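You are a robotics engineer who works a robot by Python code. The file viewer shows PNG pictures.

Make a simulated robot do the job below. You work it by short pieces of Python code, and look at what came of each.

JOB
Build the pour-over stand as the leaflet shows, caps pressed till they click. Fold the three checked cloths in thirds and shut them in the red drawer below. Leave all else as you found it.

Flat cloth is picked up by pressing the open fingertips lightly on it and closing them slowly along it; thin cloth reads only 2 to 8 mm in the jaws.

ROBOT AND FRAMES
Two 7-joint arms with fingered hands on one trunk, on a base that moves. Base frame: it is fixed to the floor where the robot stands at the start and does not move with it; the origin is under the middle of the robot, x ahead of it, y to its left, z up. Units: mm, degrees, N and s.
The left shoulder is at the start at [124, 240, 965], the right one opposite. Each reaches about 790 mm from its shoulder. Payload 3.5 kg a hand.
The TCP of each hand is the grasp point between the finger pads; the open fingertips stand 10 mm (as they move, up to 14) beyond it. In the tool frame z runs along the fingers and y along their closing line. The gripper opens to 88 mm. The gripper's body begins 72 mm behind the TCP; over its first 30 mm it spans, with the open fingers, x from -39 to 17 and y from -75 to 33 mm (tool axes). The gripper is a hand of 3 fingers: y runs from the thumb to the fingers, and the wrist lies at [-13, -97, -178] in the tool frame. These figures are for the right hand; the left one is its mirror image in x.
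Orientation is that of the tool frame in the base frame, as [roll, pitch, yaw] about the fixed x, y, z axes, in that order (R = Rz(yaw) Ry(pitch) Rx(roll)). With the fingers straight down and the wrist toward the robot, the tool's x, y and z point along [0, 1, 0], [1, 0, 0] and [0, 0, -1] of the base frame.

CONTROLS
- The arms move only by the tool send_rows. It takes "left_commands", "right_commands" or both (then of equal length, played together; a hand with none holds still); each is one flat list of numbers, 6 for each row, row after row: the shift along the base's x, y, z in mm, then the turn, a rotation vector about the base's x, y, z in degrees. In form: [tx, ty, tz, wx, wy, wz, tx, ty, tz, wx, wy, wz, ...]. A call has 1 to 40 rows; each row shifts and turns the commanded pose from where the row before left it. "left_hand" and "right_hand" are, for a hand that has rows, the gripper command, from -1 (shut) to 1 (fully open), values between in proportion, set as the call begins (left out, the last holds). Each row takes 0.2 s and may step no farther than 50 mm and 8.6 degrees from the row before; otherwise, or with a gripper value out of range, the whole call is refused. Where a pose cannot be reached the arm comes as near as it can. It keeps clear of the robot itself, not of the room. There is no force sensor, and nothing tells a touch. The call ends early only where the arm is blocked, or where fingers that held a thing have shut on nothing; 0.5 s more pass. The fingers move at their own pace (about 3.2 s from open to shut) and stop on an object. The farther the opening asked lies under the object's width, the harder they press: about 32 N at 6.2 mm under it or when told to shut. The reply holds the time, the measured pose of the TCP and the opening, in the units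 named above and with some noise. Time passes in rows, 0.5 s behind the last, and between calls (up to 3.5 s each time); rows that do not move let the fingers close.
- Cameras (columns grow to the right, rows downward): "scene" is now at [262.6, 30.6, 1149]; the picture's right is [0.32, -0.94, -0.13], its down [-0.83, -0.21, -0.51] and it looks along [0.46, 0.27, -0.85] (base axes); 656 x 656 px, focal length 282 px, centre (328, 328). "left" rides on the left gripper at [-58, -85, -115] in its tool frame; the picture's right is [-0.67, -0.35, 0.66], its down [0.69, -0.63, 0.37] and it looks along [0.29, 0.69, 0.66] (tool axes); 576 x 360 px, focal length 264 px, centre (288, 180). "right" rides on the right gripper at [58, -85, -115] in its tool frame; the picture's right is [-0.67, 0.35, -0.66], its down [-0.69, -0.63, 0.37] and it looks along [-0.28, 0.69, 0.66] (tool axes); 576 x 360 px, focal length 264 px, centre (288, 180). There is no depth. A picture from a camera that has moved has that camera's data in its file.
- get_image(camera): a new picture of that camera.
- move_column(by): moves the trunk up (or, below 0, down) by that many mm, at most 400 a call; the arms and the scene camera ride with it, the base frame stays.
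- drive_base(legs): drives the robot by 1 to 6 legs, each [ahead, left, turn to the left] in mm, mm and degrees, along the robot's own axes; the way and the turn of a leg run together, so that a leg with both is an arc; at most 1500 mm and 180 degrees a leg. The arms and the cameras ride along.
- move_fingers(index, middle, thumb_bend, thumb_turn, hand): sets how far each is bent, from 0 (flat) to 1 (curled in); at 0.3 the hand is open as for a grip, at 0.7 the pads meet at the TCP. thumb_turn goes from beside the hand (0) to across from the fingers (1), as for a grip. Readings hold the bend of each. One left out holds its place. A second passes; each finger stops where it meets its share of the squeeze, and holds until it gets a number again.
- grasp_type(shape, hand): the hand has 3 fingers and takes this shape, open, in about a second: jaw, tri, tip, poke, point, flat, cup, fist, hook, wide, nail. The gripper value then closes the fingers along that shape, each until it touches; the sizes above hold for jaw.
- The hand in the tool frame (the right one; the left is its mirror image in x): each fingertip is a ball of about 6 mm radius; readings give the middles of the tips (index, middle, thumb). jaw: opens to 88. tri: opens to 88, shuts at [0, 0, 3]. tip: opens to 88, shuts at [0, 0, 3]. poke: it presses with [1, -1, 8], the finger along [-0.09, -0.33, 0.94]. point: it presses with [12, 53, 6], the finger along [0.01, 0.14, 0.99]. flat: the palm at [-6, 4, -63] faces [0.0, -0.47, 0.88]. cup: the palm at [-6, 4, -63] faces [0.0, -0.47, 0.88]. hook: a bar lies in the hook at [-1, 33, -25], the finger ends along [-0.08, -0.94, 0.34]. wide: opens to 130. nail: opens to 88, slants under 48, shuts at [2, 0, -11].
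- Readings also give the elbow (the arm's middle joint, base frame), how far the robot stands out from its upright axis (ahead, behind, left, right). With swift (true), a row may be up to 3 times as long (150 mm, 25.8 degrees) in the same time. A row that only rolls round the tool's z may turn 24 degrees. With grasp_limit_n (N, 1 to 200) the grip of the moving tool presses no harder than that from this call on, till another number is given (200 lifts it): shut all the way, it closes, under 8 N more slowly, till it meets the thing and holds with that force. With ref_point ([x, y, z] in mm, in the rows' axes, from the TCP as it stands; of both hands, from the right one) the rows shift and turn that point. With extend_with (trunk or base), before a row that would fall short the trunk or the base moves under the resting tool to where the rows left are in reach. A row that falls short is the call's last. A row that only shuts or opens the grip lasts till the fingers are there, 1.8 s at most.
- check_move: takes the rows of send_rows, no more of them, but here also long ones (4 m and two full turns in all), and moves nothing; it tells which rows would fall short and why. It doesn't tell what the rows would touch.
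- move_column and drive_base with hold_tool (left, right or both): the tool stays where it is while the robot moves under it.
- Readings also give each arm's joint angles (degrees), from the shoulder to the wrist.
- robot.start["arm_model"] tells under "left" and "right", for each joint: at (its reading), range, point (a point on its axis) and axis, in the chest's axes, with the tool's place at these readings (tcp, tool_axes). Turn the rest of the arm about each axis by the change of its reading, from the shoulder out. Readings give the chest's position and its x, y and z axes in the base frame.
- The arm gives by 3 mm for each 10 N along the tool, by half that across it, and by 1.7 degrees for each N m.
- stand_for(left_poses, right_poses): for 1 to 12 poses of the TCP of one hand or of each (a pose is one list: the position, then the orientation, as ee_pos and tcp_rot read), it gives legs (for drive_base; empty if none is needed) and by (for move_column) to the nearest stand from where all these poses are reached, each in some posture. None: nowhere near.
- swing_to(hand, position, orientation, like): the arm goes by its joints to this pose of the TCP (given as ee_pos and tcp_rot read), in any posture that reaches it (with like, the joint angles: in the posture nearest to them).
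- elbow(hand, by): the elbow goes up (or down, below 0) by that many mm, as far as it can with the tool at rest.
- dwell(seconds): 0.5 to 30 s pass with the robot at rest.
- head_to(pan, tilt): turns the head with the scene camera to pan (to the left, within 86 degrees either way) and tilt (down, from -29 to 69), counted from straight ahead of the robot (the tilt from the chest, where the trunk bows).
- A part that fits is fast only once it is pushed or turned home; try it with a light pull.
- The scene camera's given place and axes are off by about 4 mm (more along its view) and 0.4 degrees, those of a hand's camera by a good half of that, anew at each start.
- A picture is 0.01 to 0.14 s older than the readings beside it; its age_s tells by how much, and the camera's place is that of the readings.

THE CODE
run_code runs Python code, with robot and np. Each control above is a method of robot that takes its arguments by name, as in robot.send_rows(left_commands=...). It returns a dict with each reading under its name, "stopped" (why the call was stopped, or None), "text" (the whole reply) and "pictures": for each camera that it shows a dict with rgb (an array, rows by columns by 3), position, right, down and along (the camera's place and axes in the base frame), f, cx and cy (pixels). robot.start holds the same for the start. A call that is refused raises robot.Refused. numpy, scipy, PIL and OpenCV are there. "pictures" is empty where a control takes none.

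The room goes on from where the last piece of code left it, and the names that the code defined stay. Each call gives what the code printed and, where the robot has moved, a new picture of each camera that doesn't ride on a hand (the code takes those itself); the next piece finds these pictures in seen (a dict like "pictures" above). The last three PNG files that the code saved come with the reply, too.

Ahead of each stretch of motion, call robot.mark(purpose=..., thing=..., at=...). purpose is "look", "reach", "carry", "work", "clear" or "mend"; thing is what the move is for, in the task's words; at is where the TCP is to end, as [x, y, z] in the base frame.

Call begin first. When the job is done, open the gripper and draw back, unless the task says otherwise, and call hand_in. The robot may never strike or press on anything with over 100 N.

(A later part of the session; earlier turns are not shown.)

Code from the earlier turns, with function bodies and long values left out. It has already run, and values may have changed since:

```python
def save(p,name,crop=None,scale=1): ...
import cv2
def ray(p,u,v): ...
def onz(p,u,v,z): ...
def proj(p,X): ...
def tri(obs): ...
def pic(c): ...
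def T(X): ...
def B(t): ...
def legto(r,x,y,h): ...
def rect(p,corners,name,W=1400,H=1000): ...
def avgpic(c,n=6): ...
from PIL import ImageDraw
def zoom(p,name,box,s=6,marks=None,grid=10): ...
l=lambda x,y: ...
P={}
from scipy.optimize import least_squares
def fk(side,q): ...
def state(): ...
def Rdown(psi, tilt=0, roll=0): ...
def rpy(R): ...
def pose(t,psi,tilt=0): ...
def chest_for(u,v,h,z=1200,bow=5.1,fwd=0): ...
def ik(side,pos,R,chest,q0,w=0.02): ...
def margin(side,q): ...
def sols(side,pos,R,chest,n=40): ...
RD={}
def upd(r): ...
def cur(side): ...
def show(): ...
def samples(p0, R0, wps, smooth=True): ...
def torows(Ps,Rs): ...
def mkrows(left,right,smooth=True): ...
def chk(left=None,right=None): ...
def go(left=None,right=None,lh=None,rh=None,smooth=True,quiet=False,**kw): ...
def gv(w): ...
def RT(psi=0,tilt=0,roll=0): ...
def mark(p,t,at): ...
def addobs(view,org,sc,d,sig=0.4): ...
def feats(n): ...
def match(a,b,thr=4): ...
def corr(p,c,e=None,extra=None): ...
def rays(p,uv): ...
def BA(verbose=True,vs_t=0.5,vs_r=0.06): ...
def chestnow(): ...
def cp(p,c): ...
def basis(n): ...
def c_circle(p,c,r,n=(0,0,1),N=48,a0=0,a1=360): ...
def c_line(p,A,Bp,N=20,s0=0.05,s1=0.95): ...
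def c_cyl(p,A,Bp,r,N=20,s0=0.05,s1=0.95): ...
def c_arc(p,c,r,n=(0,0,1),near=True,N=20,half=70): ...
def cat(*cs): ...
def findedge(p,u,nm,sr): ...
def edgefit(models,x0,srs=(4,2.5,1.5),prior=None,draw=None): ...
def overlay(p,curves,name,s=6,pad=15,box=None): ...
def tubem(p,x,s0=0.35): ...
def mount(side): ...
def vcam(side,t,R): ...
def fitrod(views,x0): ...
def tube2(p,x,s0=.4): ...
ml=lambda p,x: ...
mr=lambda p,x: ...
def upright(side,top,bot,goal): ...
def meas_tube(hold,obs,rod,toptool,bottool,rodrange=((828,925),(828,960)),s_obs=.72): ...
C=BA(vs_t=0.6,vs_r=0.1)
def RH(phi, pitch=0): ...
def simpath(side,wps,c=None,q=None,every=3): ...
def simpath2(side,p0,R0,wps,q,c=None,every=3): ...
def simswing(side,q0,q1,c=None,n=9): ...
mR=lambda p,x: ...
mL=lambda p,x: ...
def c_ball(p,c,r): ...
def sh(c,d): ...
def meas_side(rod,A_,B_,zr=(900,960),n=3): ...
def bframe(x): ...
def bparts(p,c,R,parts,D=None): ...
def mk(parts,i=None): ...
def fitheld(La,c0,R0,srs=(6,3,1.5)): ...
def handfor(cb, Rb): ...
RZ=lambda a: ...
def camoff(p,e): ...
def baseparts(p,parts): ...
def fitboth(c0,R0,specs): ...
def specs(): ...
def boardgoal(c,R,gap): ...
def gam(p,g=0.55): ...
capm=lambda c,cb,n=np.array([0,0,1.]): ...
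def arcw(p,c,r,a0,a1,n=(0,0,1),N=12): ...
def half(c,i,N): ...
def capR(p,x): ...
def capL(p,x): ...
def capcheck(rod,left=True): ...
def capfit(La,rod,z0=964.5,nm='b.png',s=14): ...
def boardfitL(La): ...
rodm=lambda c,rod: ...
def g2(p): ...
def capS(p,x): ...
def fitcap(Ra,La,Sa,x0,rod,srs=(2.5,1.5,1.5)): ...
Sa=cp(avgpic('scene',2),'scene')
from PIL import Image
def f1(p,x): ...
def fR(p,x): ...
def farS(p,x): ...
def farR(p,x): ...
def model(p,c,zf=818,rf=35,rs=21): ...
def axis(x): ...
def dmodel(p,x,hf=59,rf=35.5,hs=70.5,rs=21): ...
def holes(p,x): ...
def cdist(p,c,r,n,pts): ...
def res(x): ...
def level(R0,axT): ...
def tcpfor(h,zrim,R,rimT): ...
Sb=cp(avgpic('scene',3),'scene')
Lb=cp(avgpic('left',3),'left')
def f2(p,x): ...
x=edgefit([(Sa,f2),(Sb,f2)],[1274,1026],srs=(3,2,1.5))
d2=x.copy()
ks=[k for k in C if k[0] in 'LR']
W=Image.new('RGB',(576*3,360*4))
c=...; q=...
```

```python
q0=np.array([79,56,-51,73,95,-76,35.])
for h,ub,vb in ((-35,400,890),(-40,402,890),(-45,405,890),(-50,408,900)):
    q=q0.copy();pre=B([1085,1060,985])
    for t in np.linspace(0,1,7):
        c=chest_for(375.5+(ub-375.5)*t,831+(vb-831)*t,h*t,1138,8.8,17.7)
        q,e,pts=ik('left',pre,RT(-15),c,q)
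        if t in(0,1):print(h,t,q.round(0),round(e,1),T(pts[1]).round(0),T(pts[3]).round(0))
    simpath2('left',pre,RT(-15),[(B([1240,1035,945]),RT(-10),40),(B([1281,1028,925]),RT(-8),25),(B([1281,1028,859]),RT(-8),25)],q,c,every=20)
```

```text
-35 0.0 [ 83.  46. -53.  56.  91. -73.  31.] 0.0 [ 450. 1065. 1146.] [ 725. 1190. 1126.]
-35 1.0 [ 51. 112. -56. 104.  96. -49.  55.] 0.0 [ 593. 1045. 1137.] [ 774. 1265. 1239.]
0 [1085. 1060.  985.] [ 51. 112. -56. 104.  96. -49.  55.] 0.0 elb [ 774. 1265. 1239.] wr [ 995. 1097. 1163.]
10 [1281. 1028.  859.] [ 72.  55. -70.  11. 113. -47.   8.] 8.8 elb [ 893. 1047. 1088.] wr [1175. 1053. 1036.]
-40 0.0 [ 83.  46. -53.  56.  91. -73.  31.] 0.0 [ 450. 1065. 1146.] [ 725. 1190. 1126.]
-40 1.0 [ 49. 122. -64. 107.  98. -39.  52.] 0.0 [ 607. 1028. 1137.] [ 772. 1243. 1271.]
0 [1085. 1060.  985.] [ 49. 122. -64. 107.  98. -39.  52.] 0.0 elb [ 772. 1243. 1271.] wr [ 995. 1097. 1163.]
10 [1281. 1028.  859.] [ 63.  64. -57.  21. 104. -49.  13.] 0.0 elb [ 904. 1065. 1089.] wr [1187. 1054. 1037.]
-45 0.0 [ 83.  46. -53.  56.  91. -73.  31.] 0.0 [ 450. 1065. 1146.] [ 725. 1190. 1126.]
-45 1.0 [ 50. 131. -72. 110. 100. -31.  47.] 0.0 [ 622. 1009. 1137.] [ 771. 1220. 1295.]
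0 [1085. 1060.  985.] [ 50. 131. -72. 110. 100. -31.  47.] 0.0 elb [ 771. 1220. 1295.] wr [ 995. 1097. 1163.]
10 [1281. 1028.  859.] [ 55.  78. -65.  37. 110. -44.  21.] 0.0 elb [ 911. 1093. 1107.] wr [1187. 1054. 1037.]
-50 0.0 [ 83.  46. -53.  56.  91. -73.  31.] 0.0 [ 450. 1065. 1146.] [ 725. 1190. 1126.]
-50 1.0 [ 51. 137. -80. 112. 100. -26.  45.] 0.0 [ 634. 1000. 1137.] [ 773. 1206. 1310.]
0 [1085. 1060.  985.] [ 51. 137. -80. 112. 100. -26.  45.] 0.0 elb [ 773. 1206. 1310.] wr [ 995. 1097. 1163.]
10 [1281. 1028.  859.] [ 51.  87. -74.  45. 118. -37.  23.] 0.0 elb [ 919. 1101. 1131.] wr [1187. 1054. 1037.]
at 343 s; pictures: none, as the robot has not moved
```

```python
pt,Rt=cur('right')
mark('clear','near dripper',B([770,540,1090]))
go(right=[(pt+[0,0,-1],Rt,2),('wait',4)],rh=1,smooth=False,quiet=True)
print(RD['right_grip_width'])
r=upd(robot.grasp_type(shape='wide',hand='left'))
pre=B([1080,1060,985])
mark('reach','far dripper',B([1281,1028,859]))
wr=[(pt+[0,0,55],Rt,20),(B([770,540,1090]),RT(15),32)];wl=[(pre,RT(-15),25)]
chk(left=wl,right=wr)
go(left=wl,right=wr)
```

```text
129.7
11 every row is in reach
left fingertips at the last pose, as now bent (base frame): [[879.0, 1270.0, 996.0], [880.0, 1284.0, 995.0], [740.0, 1280.0, 997.0]]
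right fingertips at the last pose, as now bent (base frame): [[686.0, 738.0, 1102.0], [694.0, 726.0, 1101.0], [565.0, 667.0, 1103.0]]
left T [1078.47 1060.25  985.4 ] rpy [-180.    0.   88.] grip 130.0 q [ 82.  49. -54.  62.  92. -74.  34.] elbow [ 721. 1204. 1127.]
right T [ 769.98  539.32 1089.7 ] rpy [179.9  -0.2 118.1] grip 129.5 q [  39.   69.   14.  134.  130. -132.   86.] elbow [ 569.  323. 1071.]
t 350.2 base [375.5  830.92] 13.1 chest [196.0, 897.2, 1137.9]
at 350 s; pictures: scene
```

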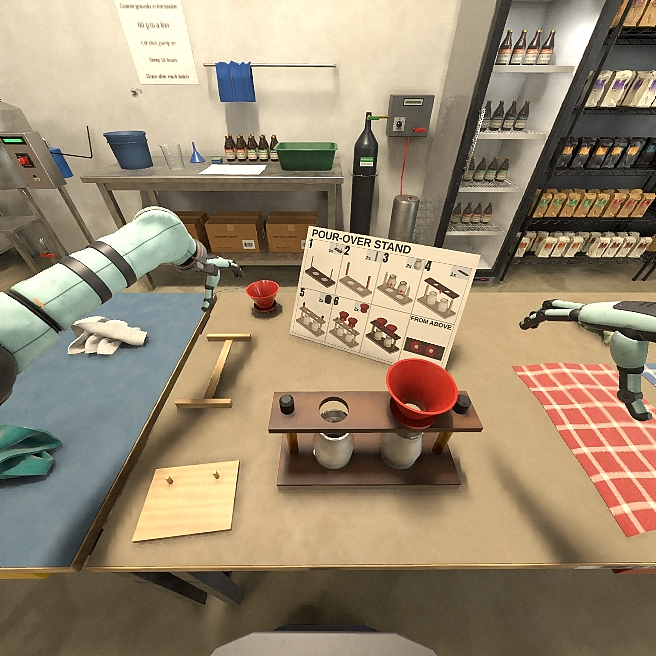

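```python
Lc=cp(avgpic('left',3),'left');Sc=cp(avgpic('scene',3),'scene')
g=B([403,888,0]);leg=legto(RD,g[0],g[1],13.1-45);print(leg)
r=upd(robot.drive_base(legs=[leg],hold_tool='left'));print(r['stopped'],r['text'][:300]);show()
Ld=cp(avgpic('left',3),'left');Sd=cp(avgpic('scene',3),'scene')
x=edgefit([(Lc,f2),(Ld,f2),(Sd,f2)],d2,srs=(3,2,1.5));print(x,edgefit.sd,edgefit.med)
overlay(Ld,[f2(Ld,x)],'o1.png',2,box=(0,0,576,360))
```

```text
[3.654612401141242, 64.9179911680623, -45.0]
None clock: 357.1
left_ee_pos: [801.1, 1291.9, 984.9]
left_tcp_rot: [-179.9, 0.1, 89.1]
left_grip_width: 130.0
left_shape: wide
left_bend: [0.13, 0.15, 0.0, 1.0]
left_fingertips: [[-5.0, 70.7, -13.3], [9.2, 71.8, -10.4], [-0.1, -71.7, -13.1]]
left_joint angles: [43.0, 133.6, -69.4, 111.2, 103.3, -25.9, 4
left T [1073.06 1076.71  984.9 ] rpy [-179.9    0.1   89.1] grip 130.0 q [ 43. 134. -69. 111. 103. -26.  43.] elbow [ 755. 1215. 1311.]
right T [ 487.66  405.32 1090.  ] rpy [179.9  -0.1  74.5] grip 129.5 q [  40.   69.   13.  134.  129. -132.   86.] elbow [ 194.  386. 1071.]
t 357.1 base [399.24 887.51] -30.6 chest [205.3, 946.3, 1137.8]
[1279.13 1027.61] [0.21 0.11] 0.3203213155556083
at 357 s; pictures: scene, o1.png
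```

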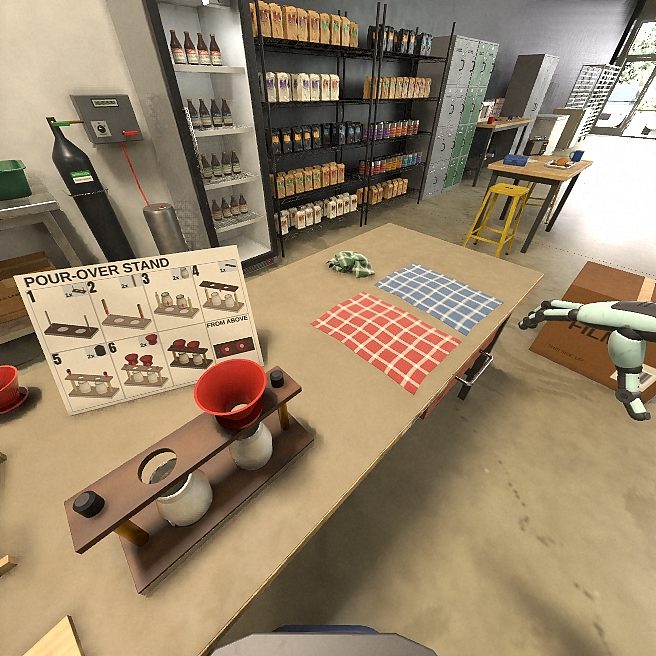

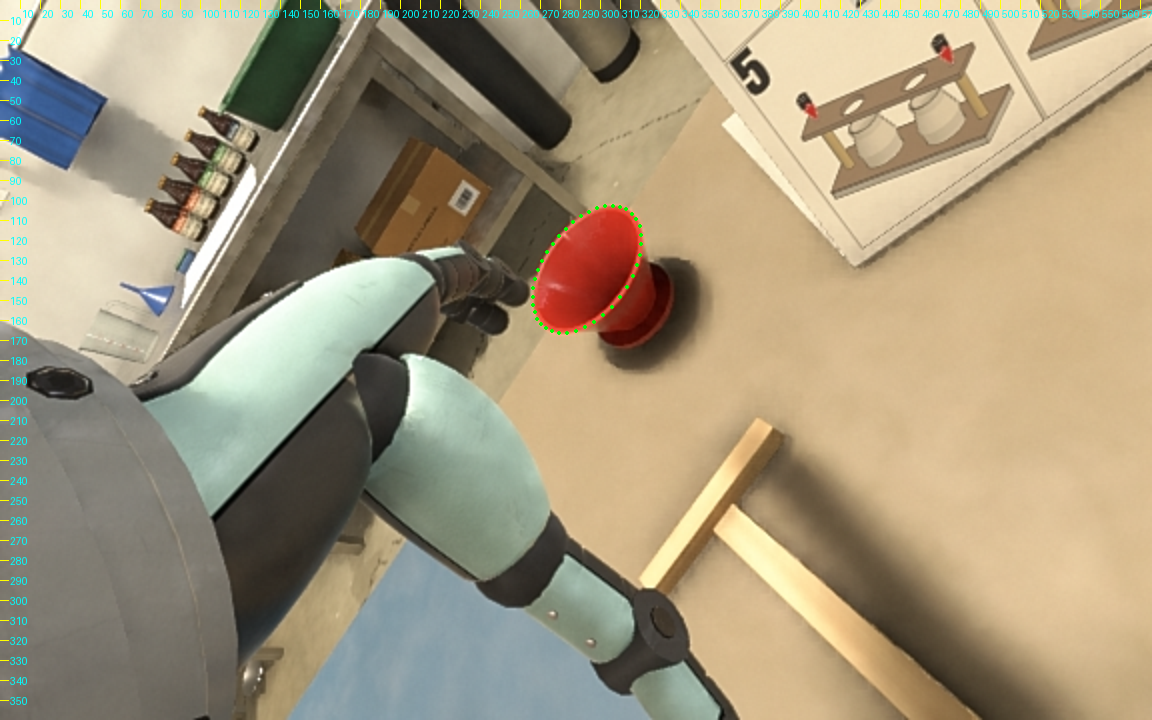

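```python
d2=x.copy();Sside=Sd
R=RT(-6);g=B([*d2,860])-R[:,0]*1.5+R[:,1]*1.5
wl=[(g+B([-45,6,80])-B([0,0,0]),R,35),(g+[0,0,50],R,22),(g,R,16)]
chk(left=wl);simpath('left',wl,every=2)
```

```text
12 every row is in reach
left fingertips at the last pose, as now bent (base frame): [[1086.0, 1292.0, 873.0], [1084.0, 1306.0, 871.0], [945.0, 1280.0, 873.0]]
0 [1073. 1077.  985.] [ 43. 133. -69. 110. 103. -27.  44.] 0.0 elb [ 757. 1217. 1307.] wr [ 982. 1113. 1163.]
2 [1138. 1059.  967.] [ 43. 118. -63.  95. 101. -37.  49.] 0.0 elb [ 810. 1210. 1257.] wr [1045. 1090. 1145.]
4 [1203. 1041.  949.] [ 49. 103. -60.  77. 100. -48.  47.] 0.0 elb [ 856. 1184. 1198.] wr [1109. 1066. 1127.]
6 [1250. 1030.  930.] [ 54.  90. -59.  58. 101. -52.  40.] 0.0 elb [ 887. 1144. 1155.] wr [1155. 1053. 1108.]
8 [1280. 1026.  910.] [ 58.  79. -57.  39. 103. -53.  28.] 0.0 elb [ 905. 1100. 1124.] wr [1185. 1049. 1088.]
10 [1280. 1026.  885.] [ 57.  77. -57.  37. 102. -50.  26.] 0.0 elb [ 906. 1094. 1111.] wr [1185. 1049. 1063.]
12 [1280. 1026.  860.] [ 56.  74. -57.  33. 103. -48.  23.] 0.0 elb [ 906. 1085. 1096.] wr [1185. 1049. 1038.]
at 357 s; pictures: scene
```

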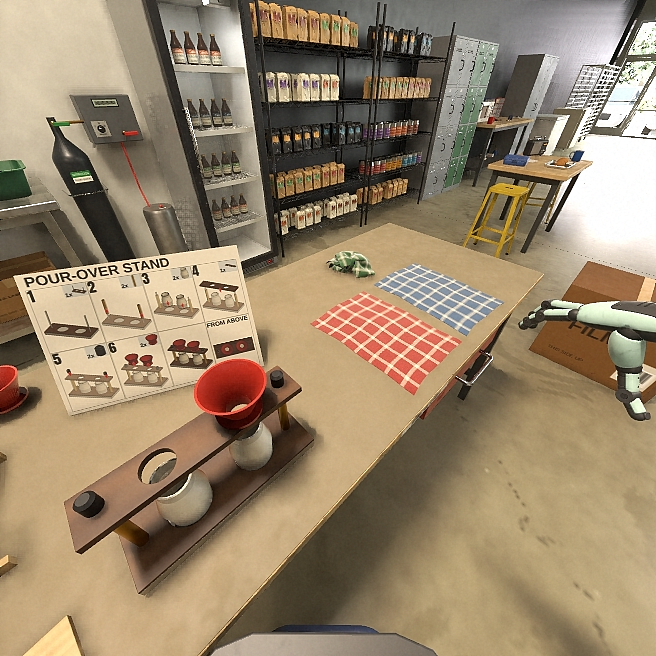

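```python
R=RT(-6);g=B([*d2,860])-R[:,0]*1.5
wl=[(g+B([-45,6,80])-B([0,0,0]),R,35),(g+[0,0,50],R,22),(g,R,16)]
go(left=wl)
if np.linalg.norm(cur('left')[0]-g)<5:
    go(left=[('wait',7)],lh=-1,grasp_limit_n=12,smooth=False)
print(RD['left_fingertips'],RD['left_bend'])
Ld=cp(avgpic('left',3),'left')
overlay(Ld,dmodel(Ld,[*d2,874.5,0,0],60.6,36)[:2],'o1.png',2,box=(0,0,576,360))
```

```text
left T [1278.9  1026.76  859.8 ] rpy [-179.8    0.    97.1] grip 130.0 q [ 52.  76. -52.  38.  99. -49.  26.] elbow [ 904. 1097. 1097.]
right T [ 487.48  405.46 1090.  ] rpy [179.9  -0.1  74.5] grip 129.5 q [  40.   69.   13.  134.  129. -132.   86.] elbow [ 194.  386. 1071.]
t 360.3 base [399.24 887.51] -30.6 chest [205.8, 945.8, 1137.8]
left T [1279.56 1026.09  860.7 ] rpy [-180.     0.1   97.1] grip 91.5 q [ 52.  76. -52.  37.  99. -49.  26.] elbow [ 904. 1097. 1097.]
right T [ 487.56  405.34 1089.9 ] rpy [179.9  -0.1  74.5] grip 129.5 q [  40.   69.   13.  134.  129. -132.   86.] elbow [ 194.  386. 1071.]
t 363.8 base [399.24 887.51] -30.6 chest [205.8, 945.8, 1137.8]
[[-5.6, 53.0, -0.6], [9.0, 40.9, 3.7], [0.0, -58.2, -3.2]] [0.29, 0.38, 0.0, 0.96]
at 364 s; pictures: scene, o1.png
```

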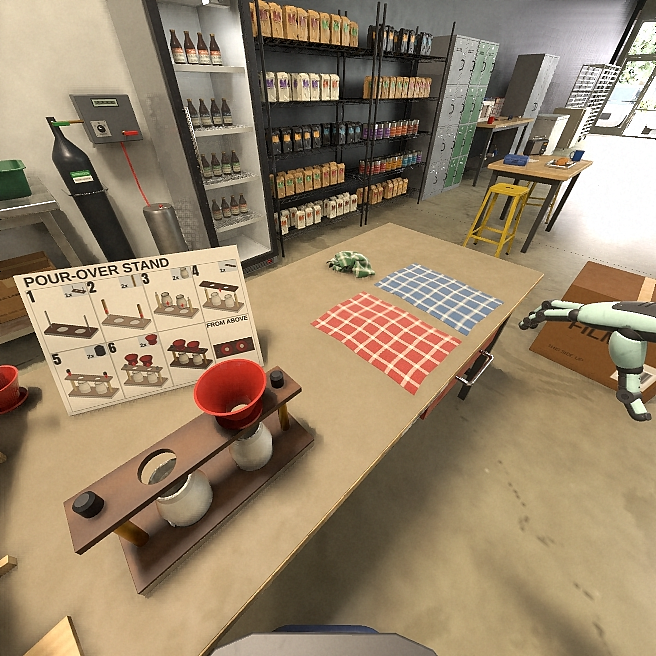

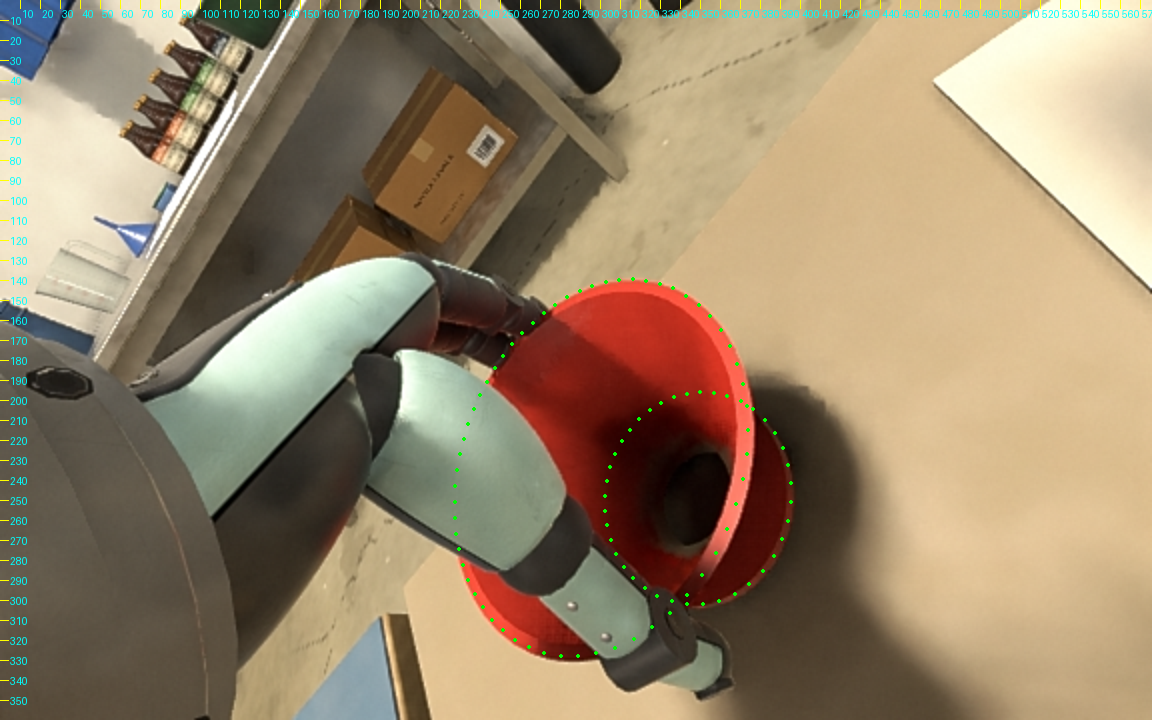

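```python
p0,R0=cur('left')
mark('carry','far dripper',B([800,817.5,1008]))
wl=[(p0+[0,0,22],R0,10),(B([1235,1035,945]),R0,26),(B([1010,1020,1045]),RT(-12),30)]
chk(left=wl);simpath('left',wl,every=4)
go(left=wl);print(RD['left_fingertips'])
q=np.array(RD['left_joint angles'])
for t in np.linspace(0,1,5):
    c=chest_for(399+(360-399)*t,887+(620-887)*t,-43.7*(1-t),1138,8.8,17.7)
    q,e,pts=ik('left',*cur('left'),c,q);print(round(t,2),q.round(0),round(e,1),T(pts[1]).round(0),T(pts[3]).round(0))
```

```text
15 every row is in reach
left fingertips at the last pose, as now bent (base frame): [[805.0, 1217.0, 1045.0], [793.0, 1231.0, 1042.0], [694.0, 1220.0, 1048.0]]
0 [1280. 1026.  861.] [ 53.  74. -51.  34.  99. -49.  24.] 0.0 elb [ 905. 1089. 1093.] wr [1185. 1049. 1039.]
4 [1265. 1029.  903.] [ 51.  83. -52.  49.  99. -52.  35.] 0.0 elb [ 896. 1126. 1126.] wr [1170. 1052. 1081.]
8 [1185. 1032.  967.] [ 44. 107. -54.  83.  99. -50.  53.] 0.0 elb [ 846. 1192. 1213.] wr [1091. 1057. 1145.]
12 [1085. 1025. 1012.] [ 44. 128. -57. 110.  98. -44.  64.] 0.0 elb [ 776. 1213. 1294.] wr [ 992. 1054. 1189.]
15 [1010. 1020. 1045.] [ 48. 142. -58. 126. 102. -42.  65.] 0.0 elb [ 712. 1218. 1335.] wr [ 918. 1053. 1223.]
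left T [1008.85 1019.17 1044.5 ] rpy [-179.8    0.    91.3] grip 93.2 q [ 51. 142. -60. 127. 101. -43.  66.] elbow [ 710. 1223. 1332.]
right T [ 487.54  405.25 1089.9 ] rpy [179.9  -0.1  74.5] grip 129.5 q [  40.   69.   13.  134.  129. -132.   86.] elbow [ 194.  386. 1071.]
t 368.3 base [399.15 887.53] -30.6 chest [205.2, 946.1, 1137.9]
[[-5.4, 49.2, 1.0], [9.5, 41.2, 3.5], [0.0, -58.2, -3.2]]
0.0 [ 50. 141. -59. 126. 101. -44.  66.] 0.0 [ 613. 1011. 1137.] [ 713. 1223. 1328.]
0.25 [ 51. 127. -53. 116. 105. -51.  57.] 0.0 [ 576.  982. 1138.] [ 692. 1216. 1290.]
0.5 [ 57. 109. -49. 104. 107. -62.  48.] 0.0 [ 533.  947. 1139.] [ 671. 1199. 1234.]
0.75 [ 67.  90. -49.  88. 107. -72.  37.] 0.0 [ 486.  905. 1142.] [ 651. 1154. 1186.]
1.0 [ 78.  70. -50.  65. 108. -78.  22.] 0.0 [ 434.  855. 1145.] [ 638. 1078. 1161.]
at 368 s; pictures: scene
```

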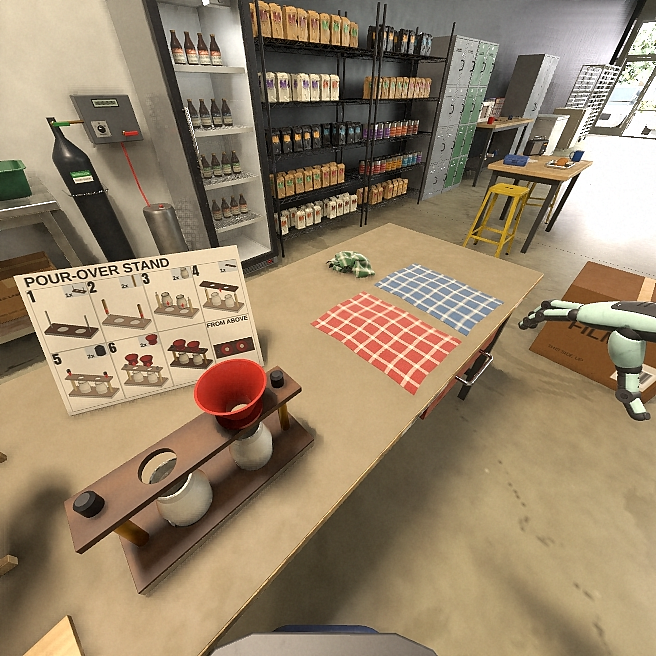

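```python
g=B([350,620,0]);leg=legto(RD,g[0],g[1],13.1);print(leg)
r=upd(robot.drive_base(legs=[leg],hold_tool='left'));print(r['stopped']);show()
Ld=cp(avgpic('left',4),'left');Sd=cp(avgpic('scene',4),'scene');Rd=cp(avgpic('right',4),'right')
pt,Rt=cur('left');rimT=np.array([2.7,-1.7,-13.1]);axT=np.array([-.07,.03,-1]);axT/=np.linalg.norm(axT)
a=T(Rt@axT)-T([0,0,0]);x=np.r_[T(pt+Rt@rimT),a[:2]/a[2]*100];print(x)
for p,nm,sc in((Ld,'o1.png',5),(Sd,'o2.png',12)): overlay(p,dmodel(p,x,60.6,36,70.5,21),nm,sc,15)
zoom(Rd,'o3.png',(0,0,576,360),2,grid=50)
```

```text
[55.282415253172694, -273.17580662376287, 43.7]
None
left T [1010.7 1024.9 1045. ] rpy [179.7  -0.2  91.3] grip 93.2 q [ 75.  68. -41.  64. 104. -82.  22.] elbow [ 638. 1079. 1147.]
right T [ 748.85  335.61 1089.8 ] rpy [179.9  -0.1 118.2] grip 129.5 q [  39.   69.   13.  134.  130. -132.   86.] elbow [ 549.  119. 1071.]
t 374.8 base [352.42 624.07] 13.3 chest [221.5, 692.5, 1137.9]
[1009.51 1027.86 1058.1     0.92   -7.7 ]
at 375 s; pictures: scene, o1.png, o2.png, o3.png
```

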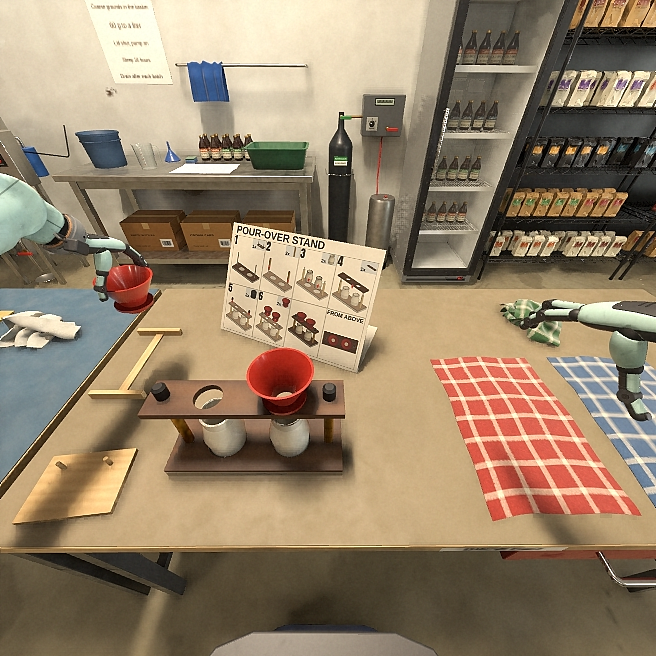

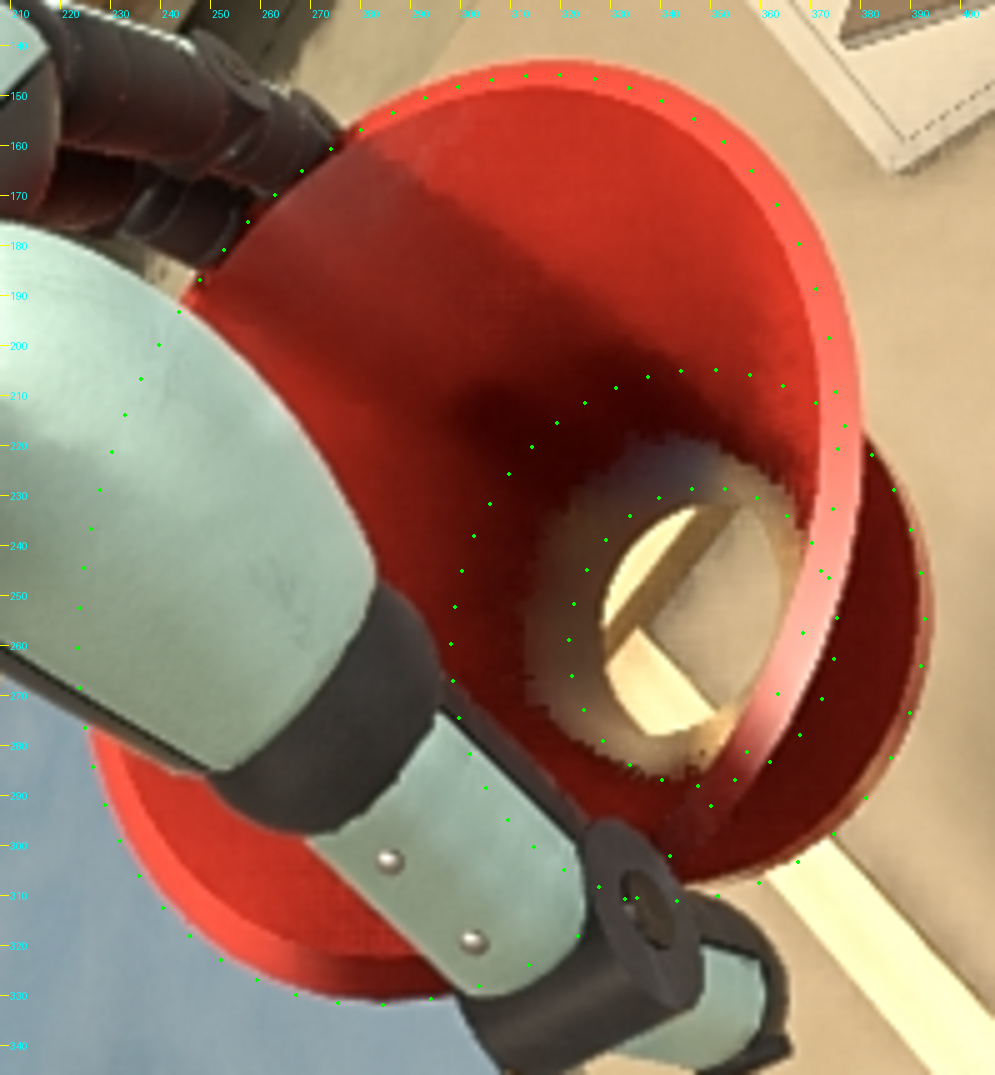

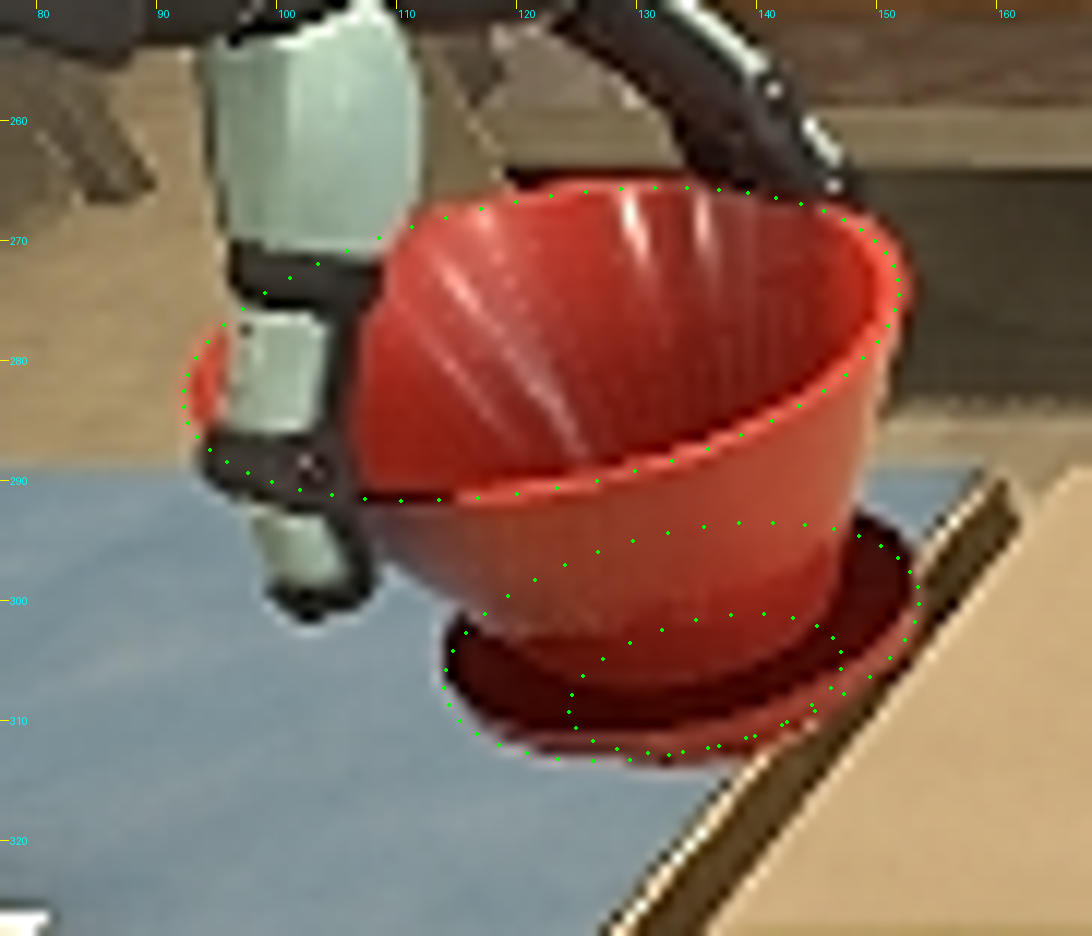

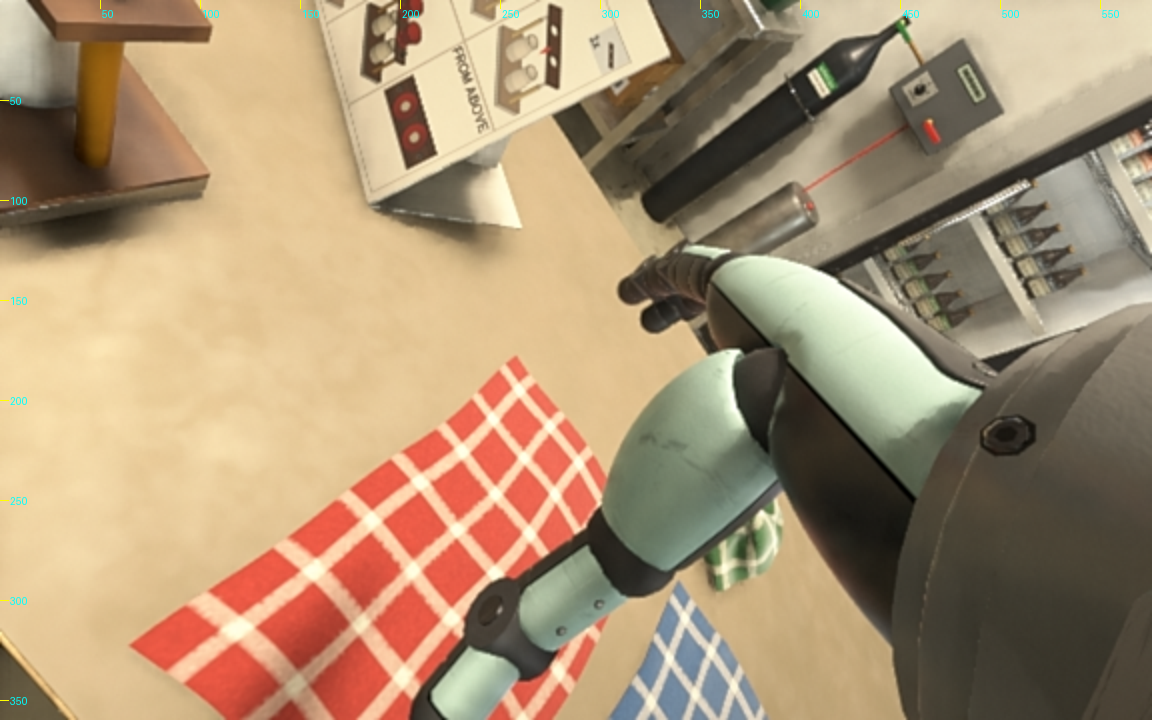

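```python
obs={'rim':[(Ld,[(318,142.7),(280,155),(247,186),(226,280),(236,307),(256,325),(285,331.3),(345,149.5),(368,175),(380,215)]),(Sd,[(128,265.3),(143,266.5),(153,273.5),(145,283.5),(130,289.7),(115,292.3),(92.8,283)])],
     'fl':[(Ld,[(395,252),(390,229),(387,283),(370,301)]),(Sd,[(114,304.5),(122,312),(132,313.7),(146,309.5),(153.7,299)])]}
def res(x):
    c=B(x[:3]);n=axis(x);r=[]
    for p,q in obs['rim']: r.append(cdist(p,c,50.2,n,q))
    for p,q in obs['fl']: r.append(cdist(p,c-n*60.8,36,n,q))
    return np.concatenate(r)
s=least_squares(res,x,loss='soft_l1',diff_step=1e-4);xx=s.x;print(xx,res(xx).round(1))
rimT=Rt.T@(B(xx[:3])-pt);axT=Rt.T@axis(xx);print(rimT,axT)
def hole(p,x): return c_circle(p,B([x[0],x[1],961]),23.3,N=40)
hL=edgefit([(Sd,hole)],[800,817.5],srs=(2.5,1.5));print(hL,edgefit.sd)
def rim1(p,x): return c_arc(p,B(x),49.9,near=False,N=30,half=110)
print(edgefit([(Sd,rim1),(Sc,rim1),(Sside,rim1)],[800.9,693.5,1023],srs=(2.5,1.5)))
R1=level(RT(-22),axT)
w=[(tcpfor([850,850],1077,R1,rimT),R1,30),(tcpfor(hL,1066,R1,rimT),R1,20),(tcpfor(hL,1044,R1,rimT),R1,12)]
chk(left=w);simpath('left',w,every=4)
```

```text
[1008.67 1026.25 1059.08    0.17   -7.88] [-0.3  0.2 -0.2  0.2 -1.  -0.4  0.6  0.2  1.8 -0.6 -0.1  0.2 -0.6 -0.2 -0.3 -0.6  0.4 -0.4 -0.8 -0.1  0.5 -0.9  0.8 -0.7 -0.6  0.3]
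[  0.96  -2.18 -14.09] [-0.07  0.02 -1.  ]
[800.01 818.86] [0.15 0.16]
[ 801.74  694.49 1022.02]
13 every row is in reach
left fingertips at the last pose, as now bent (base frame): [[644.0, 964.0, 1031.0], [638.0, 979.0, 1026.0], [538.0, 986.0, 1032.0]]
0 [1011. 1025. 1045.] [ 76.  67. -42.  62. 104. -82.  21.] 0.0 elb [ 641. 1075. 1146.] wr [ 917. 1057. 1222.]
4 [ 931.  936. 1054.] [ 70.  77. -41.  95. 106. -81.  41.] 0.0 elb [ 596. 1111. 1155.] wr [ 842.  983. 1230.]
8 [ 852.  847. 1063.] [ 71.  81. -41. 117. 106. -81.  58.] 0.0 elb [ 583. 1118. 1169.] wr [ 768.  909. 1237.]
12 [ 802.  816. 1041.] [ 69.  83. -42. 130. 100. -80.  71.] 0.0 elb [ 575. 1123. 1170.] wr [ 718.  878. 1215.]
13 [ 802.  816. 1030.] [ 68.  82. -43. 131.  98. -79.  71.] 0.0 elb [ 575. 1124. 1164.] wr [ 718.  878. 1204.]
at 375 s; pictures: scene
```

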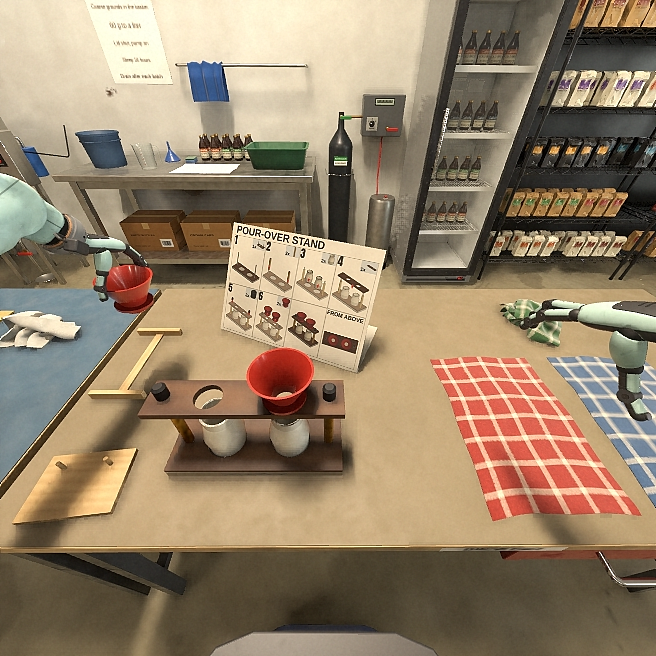

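```python
hL=np.array([800.0,818.5])
w=[(tcpfor([850,850],1077,R1,rimT),R1,30),(tcpfor(hL,1066,R1,rimT),R1,20),(tcpfor(hL,1044,R1,rimT),R1,12)]
go(left=w)
Le=cp(avgpic('left',4),'left');Se=cp(avgpic('scene',4),'scene')
pt,Rt=cur('left');a=T(Rt@axT)-T([0,0,0]);x=np.r_[T(pt+Rt@rimT),a[:2]/a[2]*100];print(x)
for p,nm,sc in((Le,'o1.png',5),(Se,'o2.png',10)): overlay(p,dmodel(p,x,60.6,36,70.5,21)[:2]+[c_circle(p,B([*hL,961]),23.3,N=24),c_circle(p,B([*hL,950]),23.3,N=48)],nm,sc,15)
```

```text
left T [ 801.78  815.4  1030.4 ] rpy [178.9   4.4  81.1] grip 92.9 q [ 68.  82. -42. 131.  99. -80.  72.] elbow [ 575. 1125. 1166.]
right T [ 748.85  335.61 1089.8 ] rpy [179.9  -0.1 118.2] grip 129.5 q [  40.   69.   13.  134.  129. -132.   86.] elbow [ 549.  119. 1071.]
t 378.3 base [352.34 624.19] 13.3 chest [220.9, 692.4, 1137.9]
[ 800.26  818.2  1044.33    0.49    0.19]
at 378 s; pictures: scene, o1.png, o2.png
```

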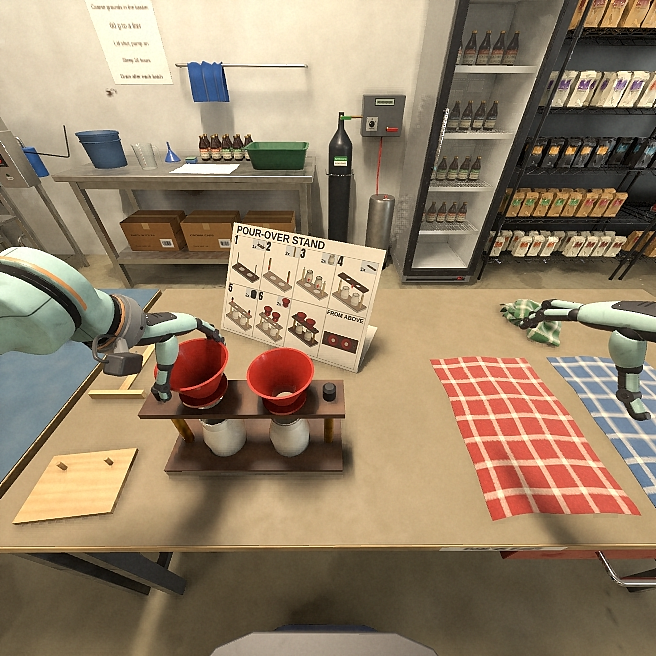

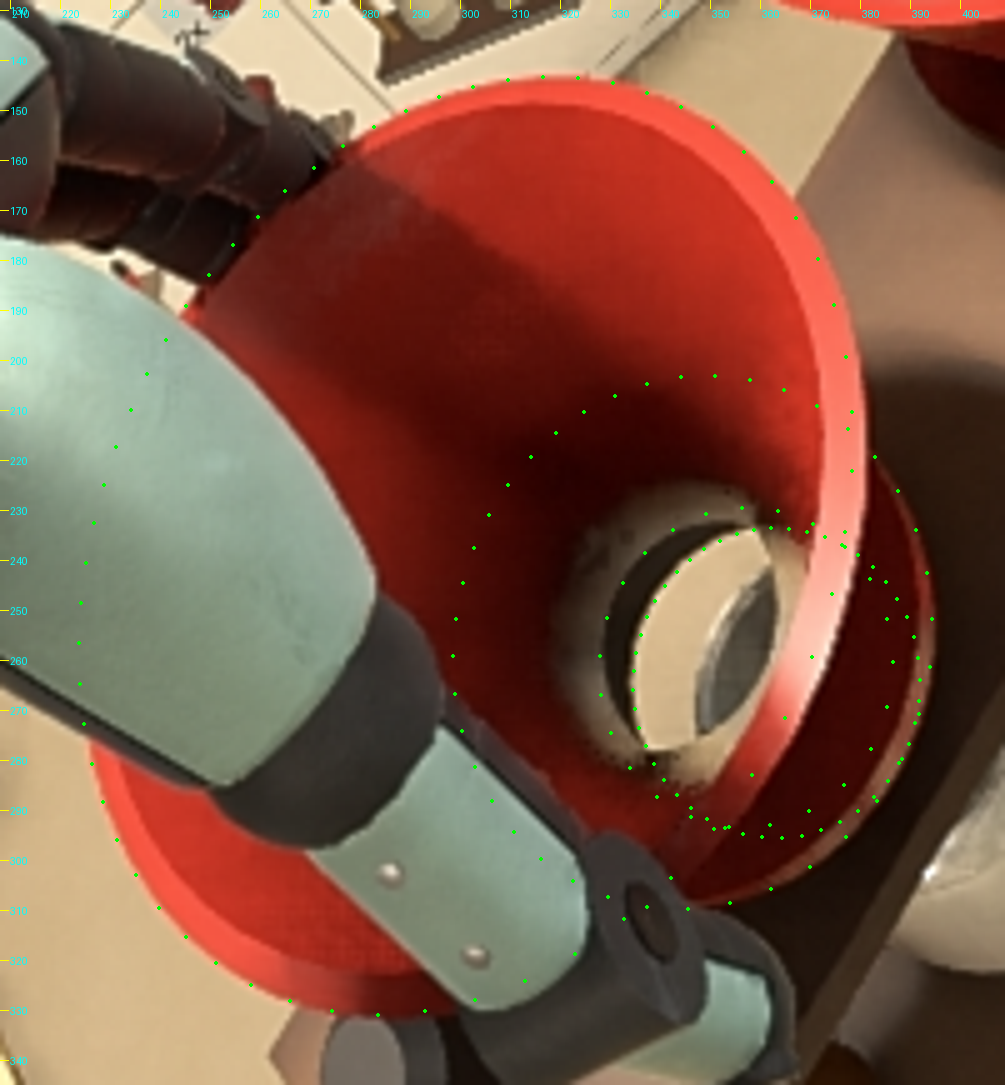

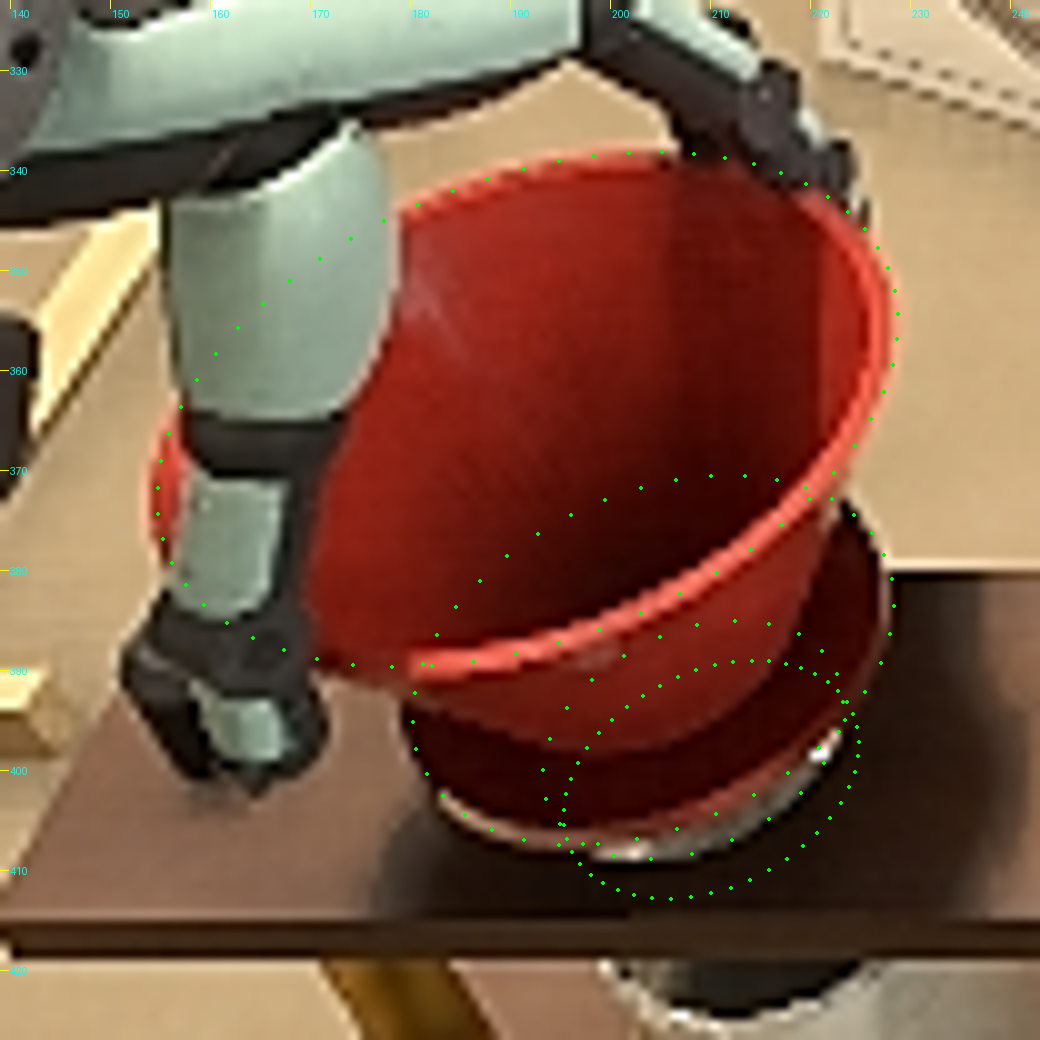

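```python
pt,Rt=cur('left')
go(left=[(pt+[0,0,-23],Rt,5)])
Le=cp(avgpic('left',3),'left');Se=cp(avgpic('scene',4),'scene')
overlay(Se,dmodel(Se,np.r_[hL,1022,0,0],60.6,36,70.5,21)[:2],'o1.png',8,15)
def topview(p,u0,u1,v0,v1,name=None,s=2.0,z=806,grid=50,marks=None):
    # rectified view: up = +u, left = +v
    H=int((u1-u0)*s);W=int((v1-v0)*s)
    uu=u1-(np.arange(H)+.5)/s;vv=v1-(np.arange(W)+.5)/s
    V,U=np.meshgrid(vv,uu);a=np.radians(13.1)
    o=B([0,0,0]);eu=B([1,0,0])-o;ev=B([0,1,0])-o
    X=o+U[...,None]*eu+V[...,None]*ev+np.array([0,0,z])
    xy=proj(p,X.reshape(-1,3)).reshape(H,W,2)
    dep=((X-np.array(p['position']))@np.array(p['along']))
    xy[dep<=0]=-10
    im=cv2.remap(np.array(p['rgb'],np.float32),(xy[...,0]-.5).astype(np.float32),(xy[...,1]-.5).astype(np.float32),cv2.INTER_CUBIC)
    if name is None: return im
    I=Image.fromarray(np.clip(im,0,255).astype(np.uint8));d=ImageDraw.Draw(I)
    if grid:
        for u in range(int(np.ceil(u0/grid))*grid,int(u1)+1,grid):
            d.text((2,(u1-u)*s-5),str(u),fill=(0,0,255))
            for v in range(int(np.ceil(v0/grid))*grid,int(v1)+1,grid):
                x,y=(v1-v)*s,(u1-u)*s;d.line([x-3,y,x+3,y],fill=(0,0,0));d.line([x,y-3,x,y+3],fill=(0,0,0))
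        for v in range(int(np.ceil(v0/grid))*grid,int(v1)+1,grid): d.text(((v1-v)*s-8,2),str(v),fill=(0,0,255))
    if marks is not None:
        for m in marks:
            x,y=(v1-m[1])*s,(u1-m[0])*s;d.ellipse([x-3,y-3,x+3,y+3],fill=(0,255,0))
    I.save(name)
import cv2
topview(Se,600,1400,-350,650,'o2.png',1.3)
topview(C['S0'],600,1400,-550,650,'o3.png',1.3)
```

```text
left T [ 801.8   815.49 1007.9 ] rpy [178.9   4.4  81.1] grip 92.7 q [ 65.  82. -43. 132.  94. -78.  72.] elbow [ 574. 1126. 1155.]
right T [ 748.93  335.49 1089.7 ] rpy [179.9  -0.1 118.2] grip 129.5 q [  40.   69.   13.  134.  129. -132.   86.] elbow [ 549.  119. 1071.]
t 379.9 base [352.34 624.19] 13.3 chest [221.0, 692.4, 1137.9]
at 380 s; pictures: scene, o1.png, o2.png, o3.png
```

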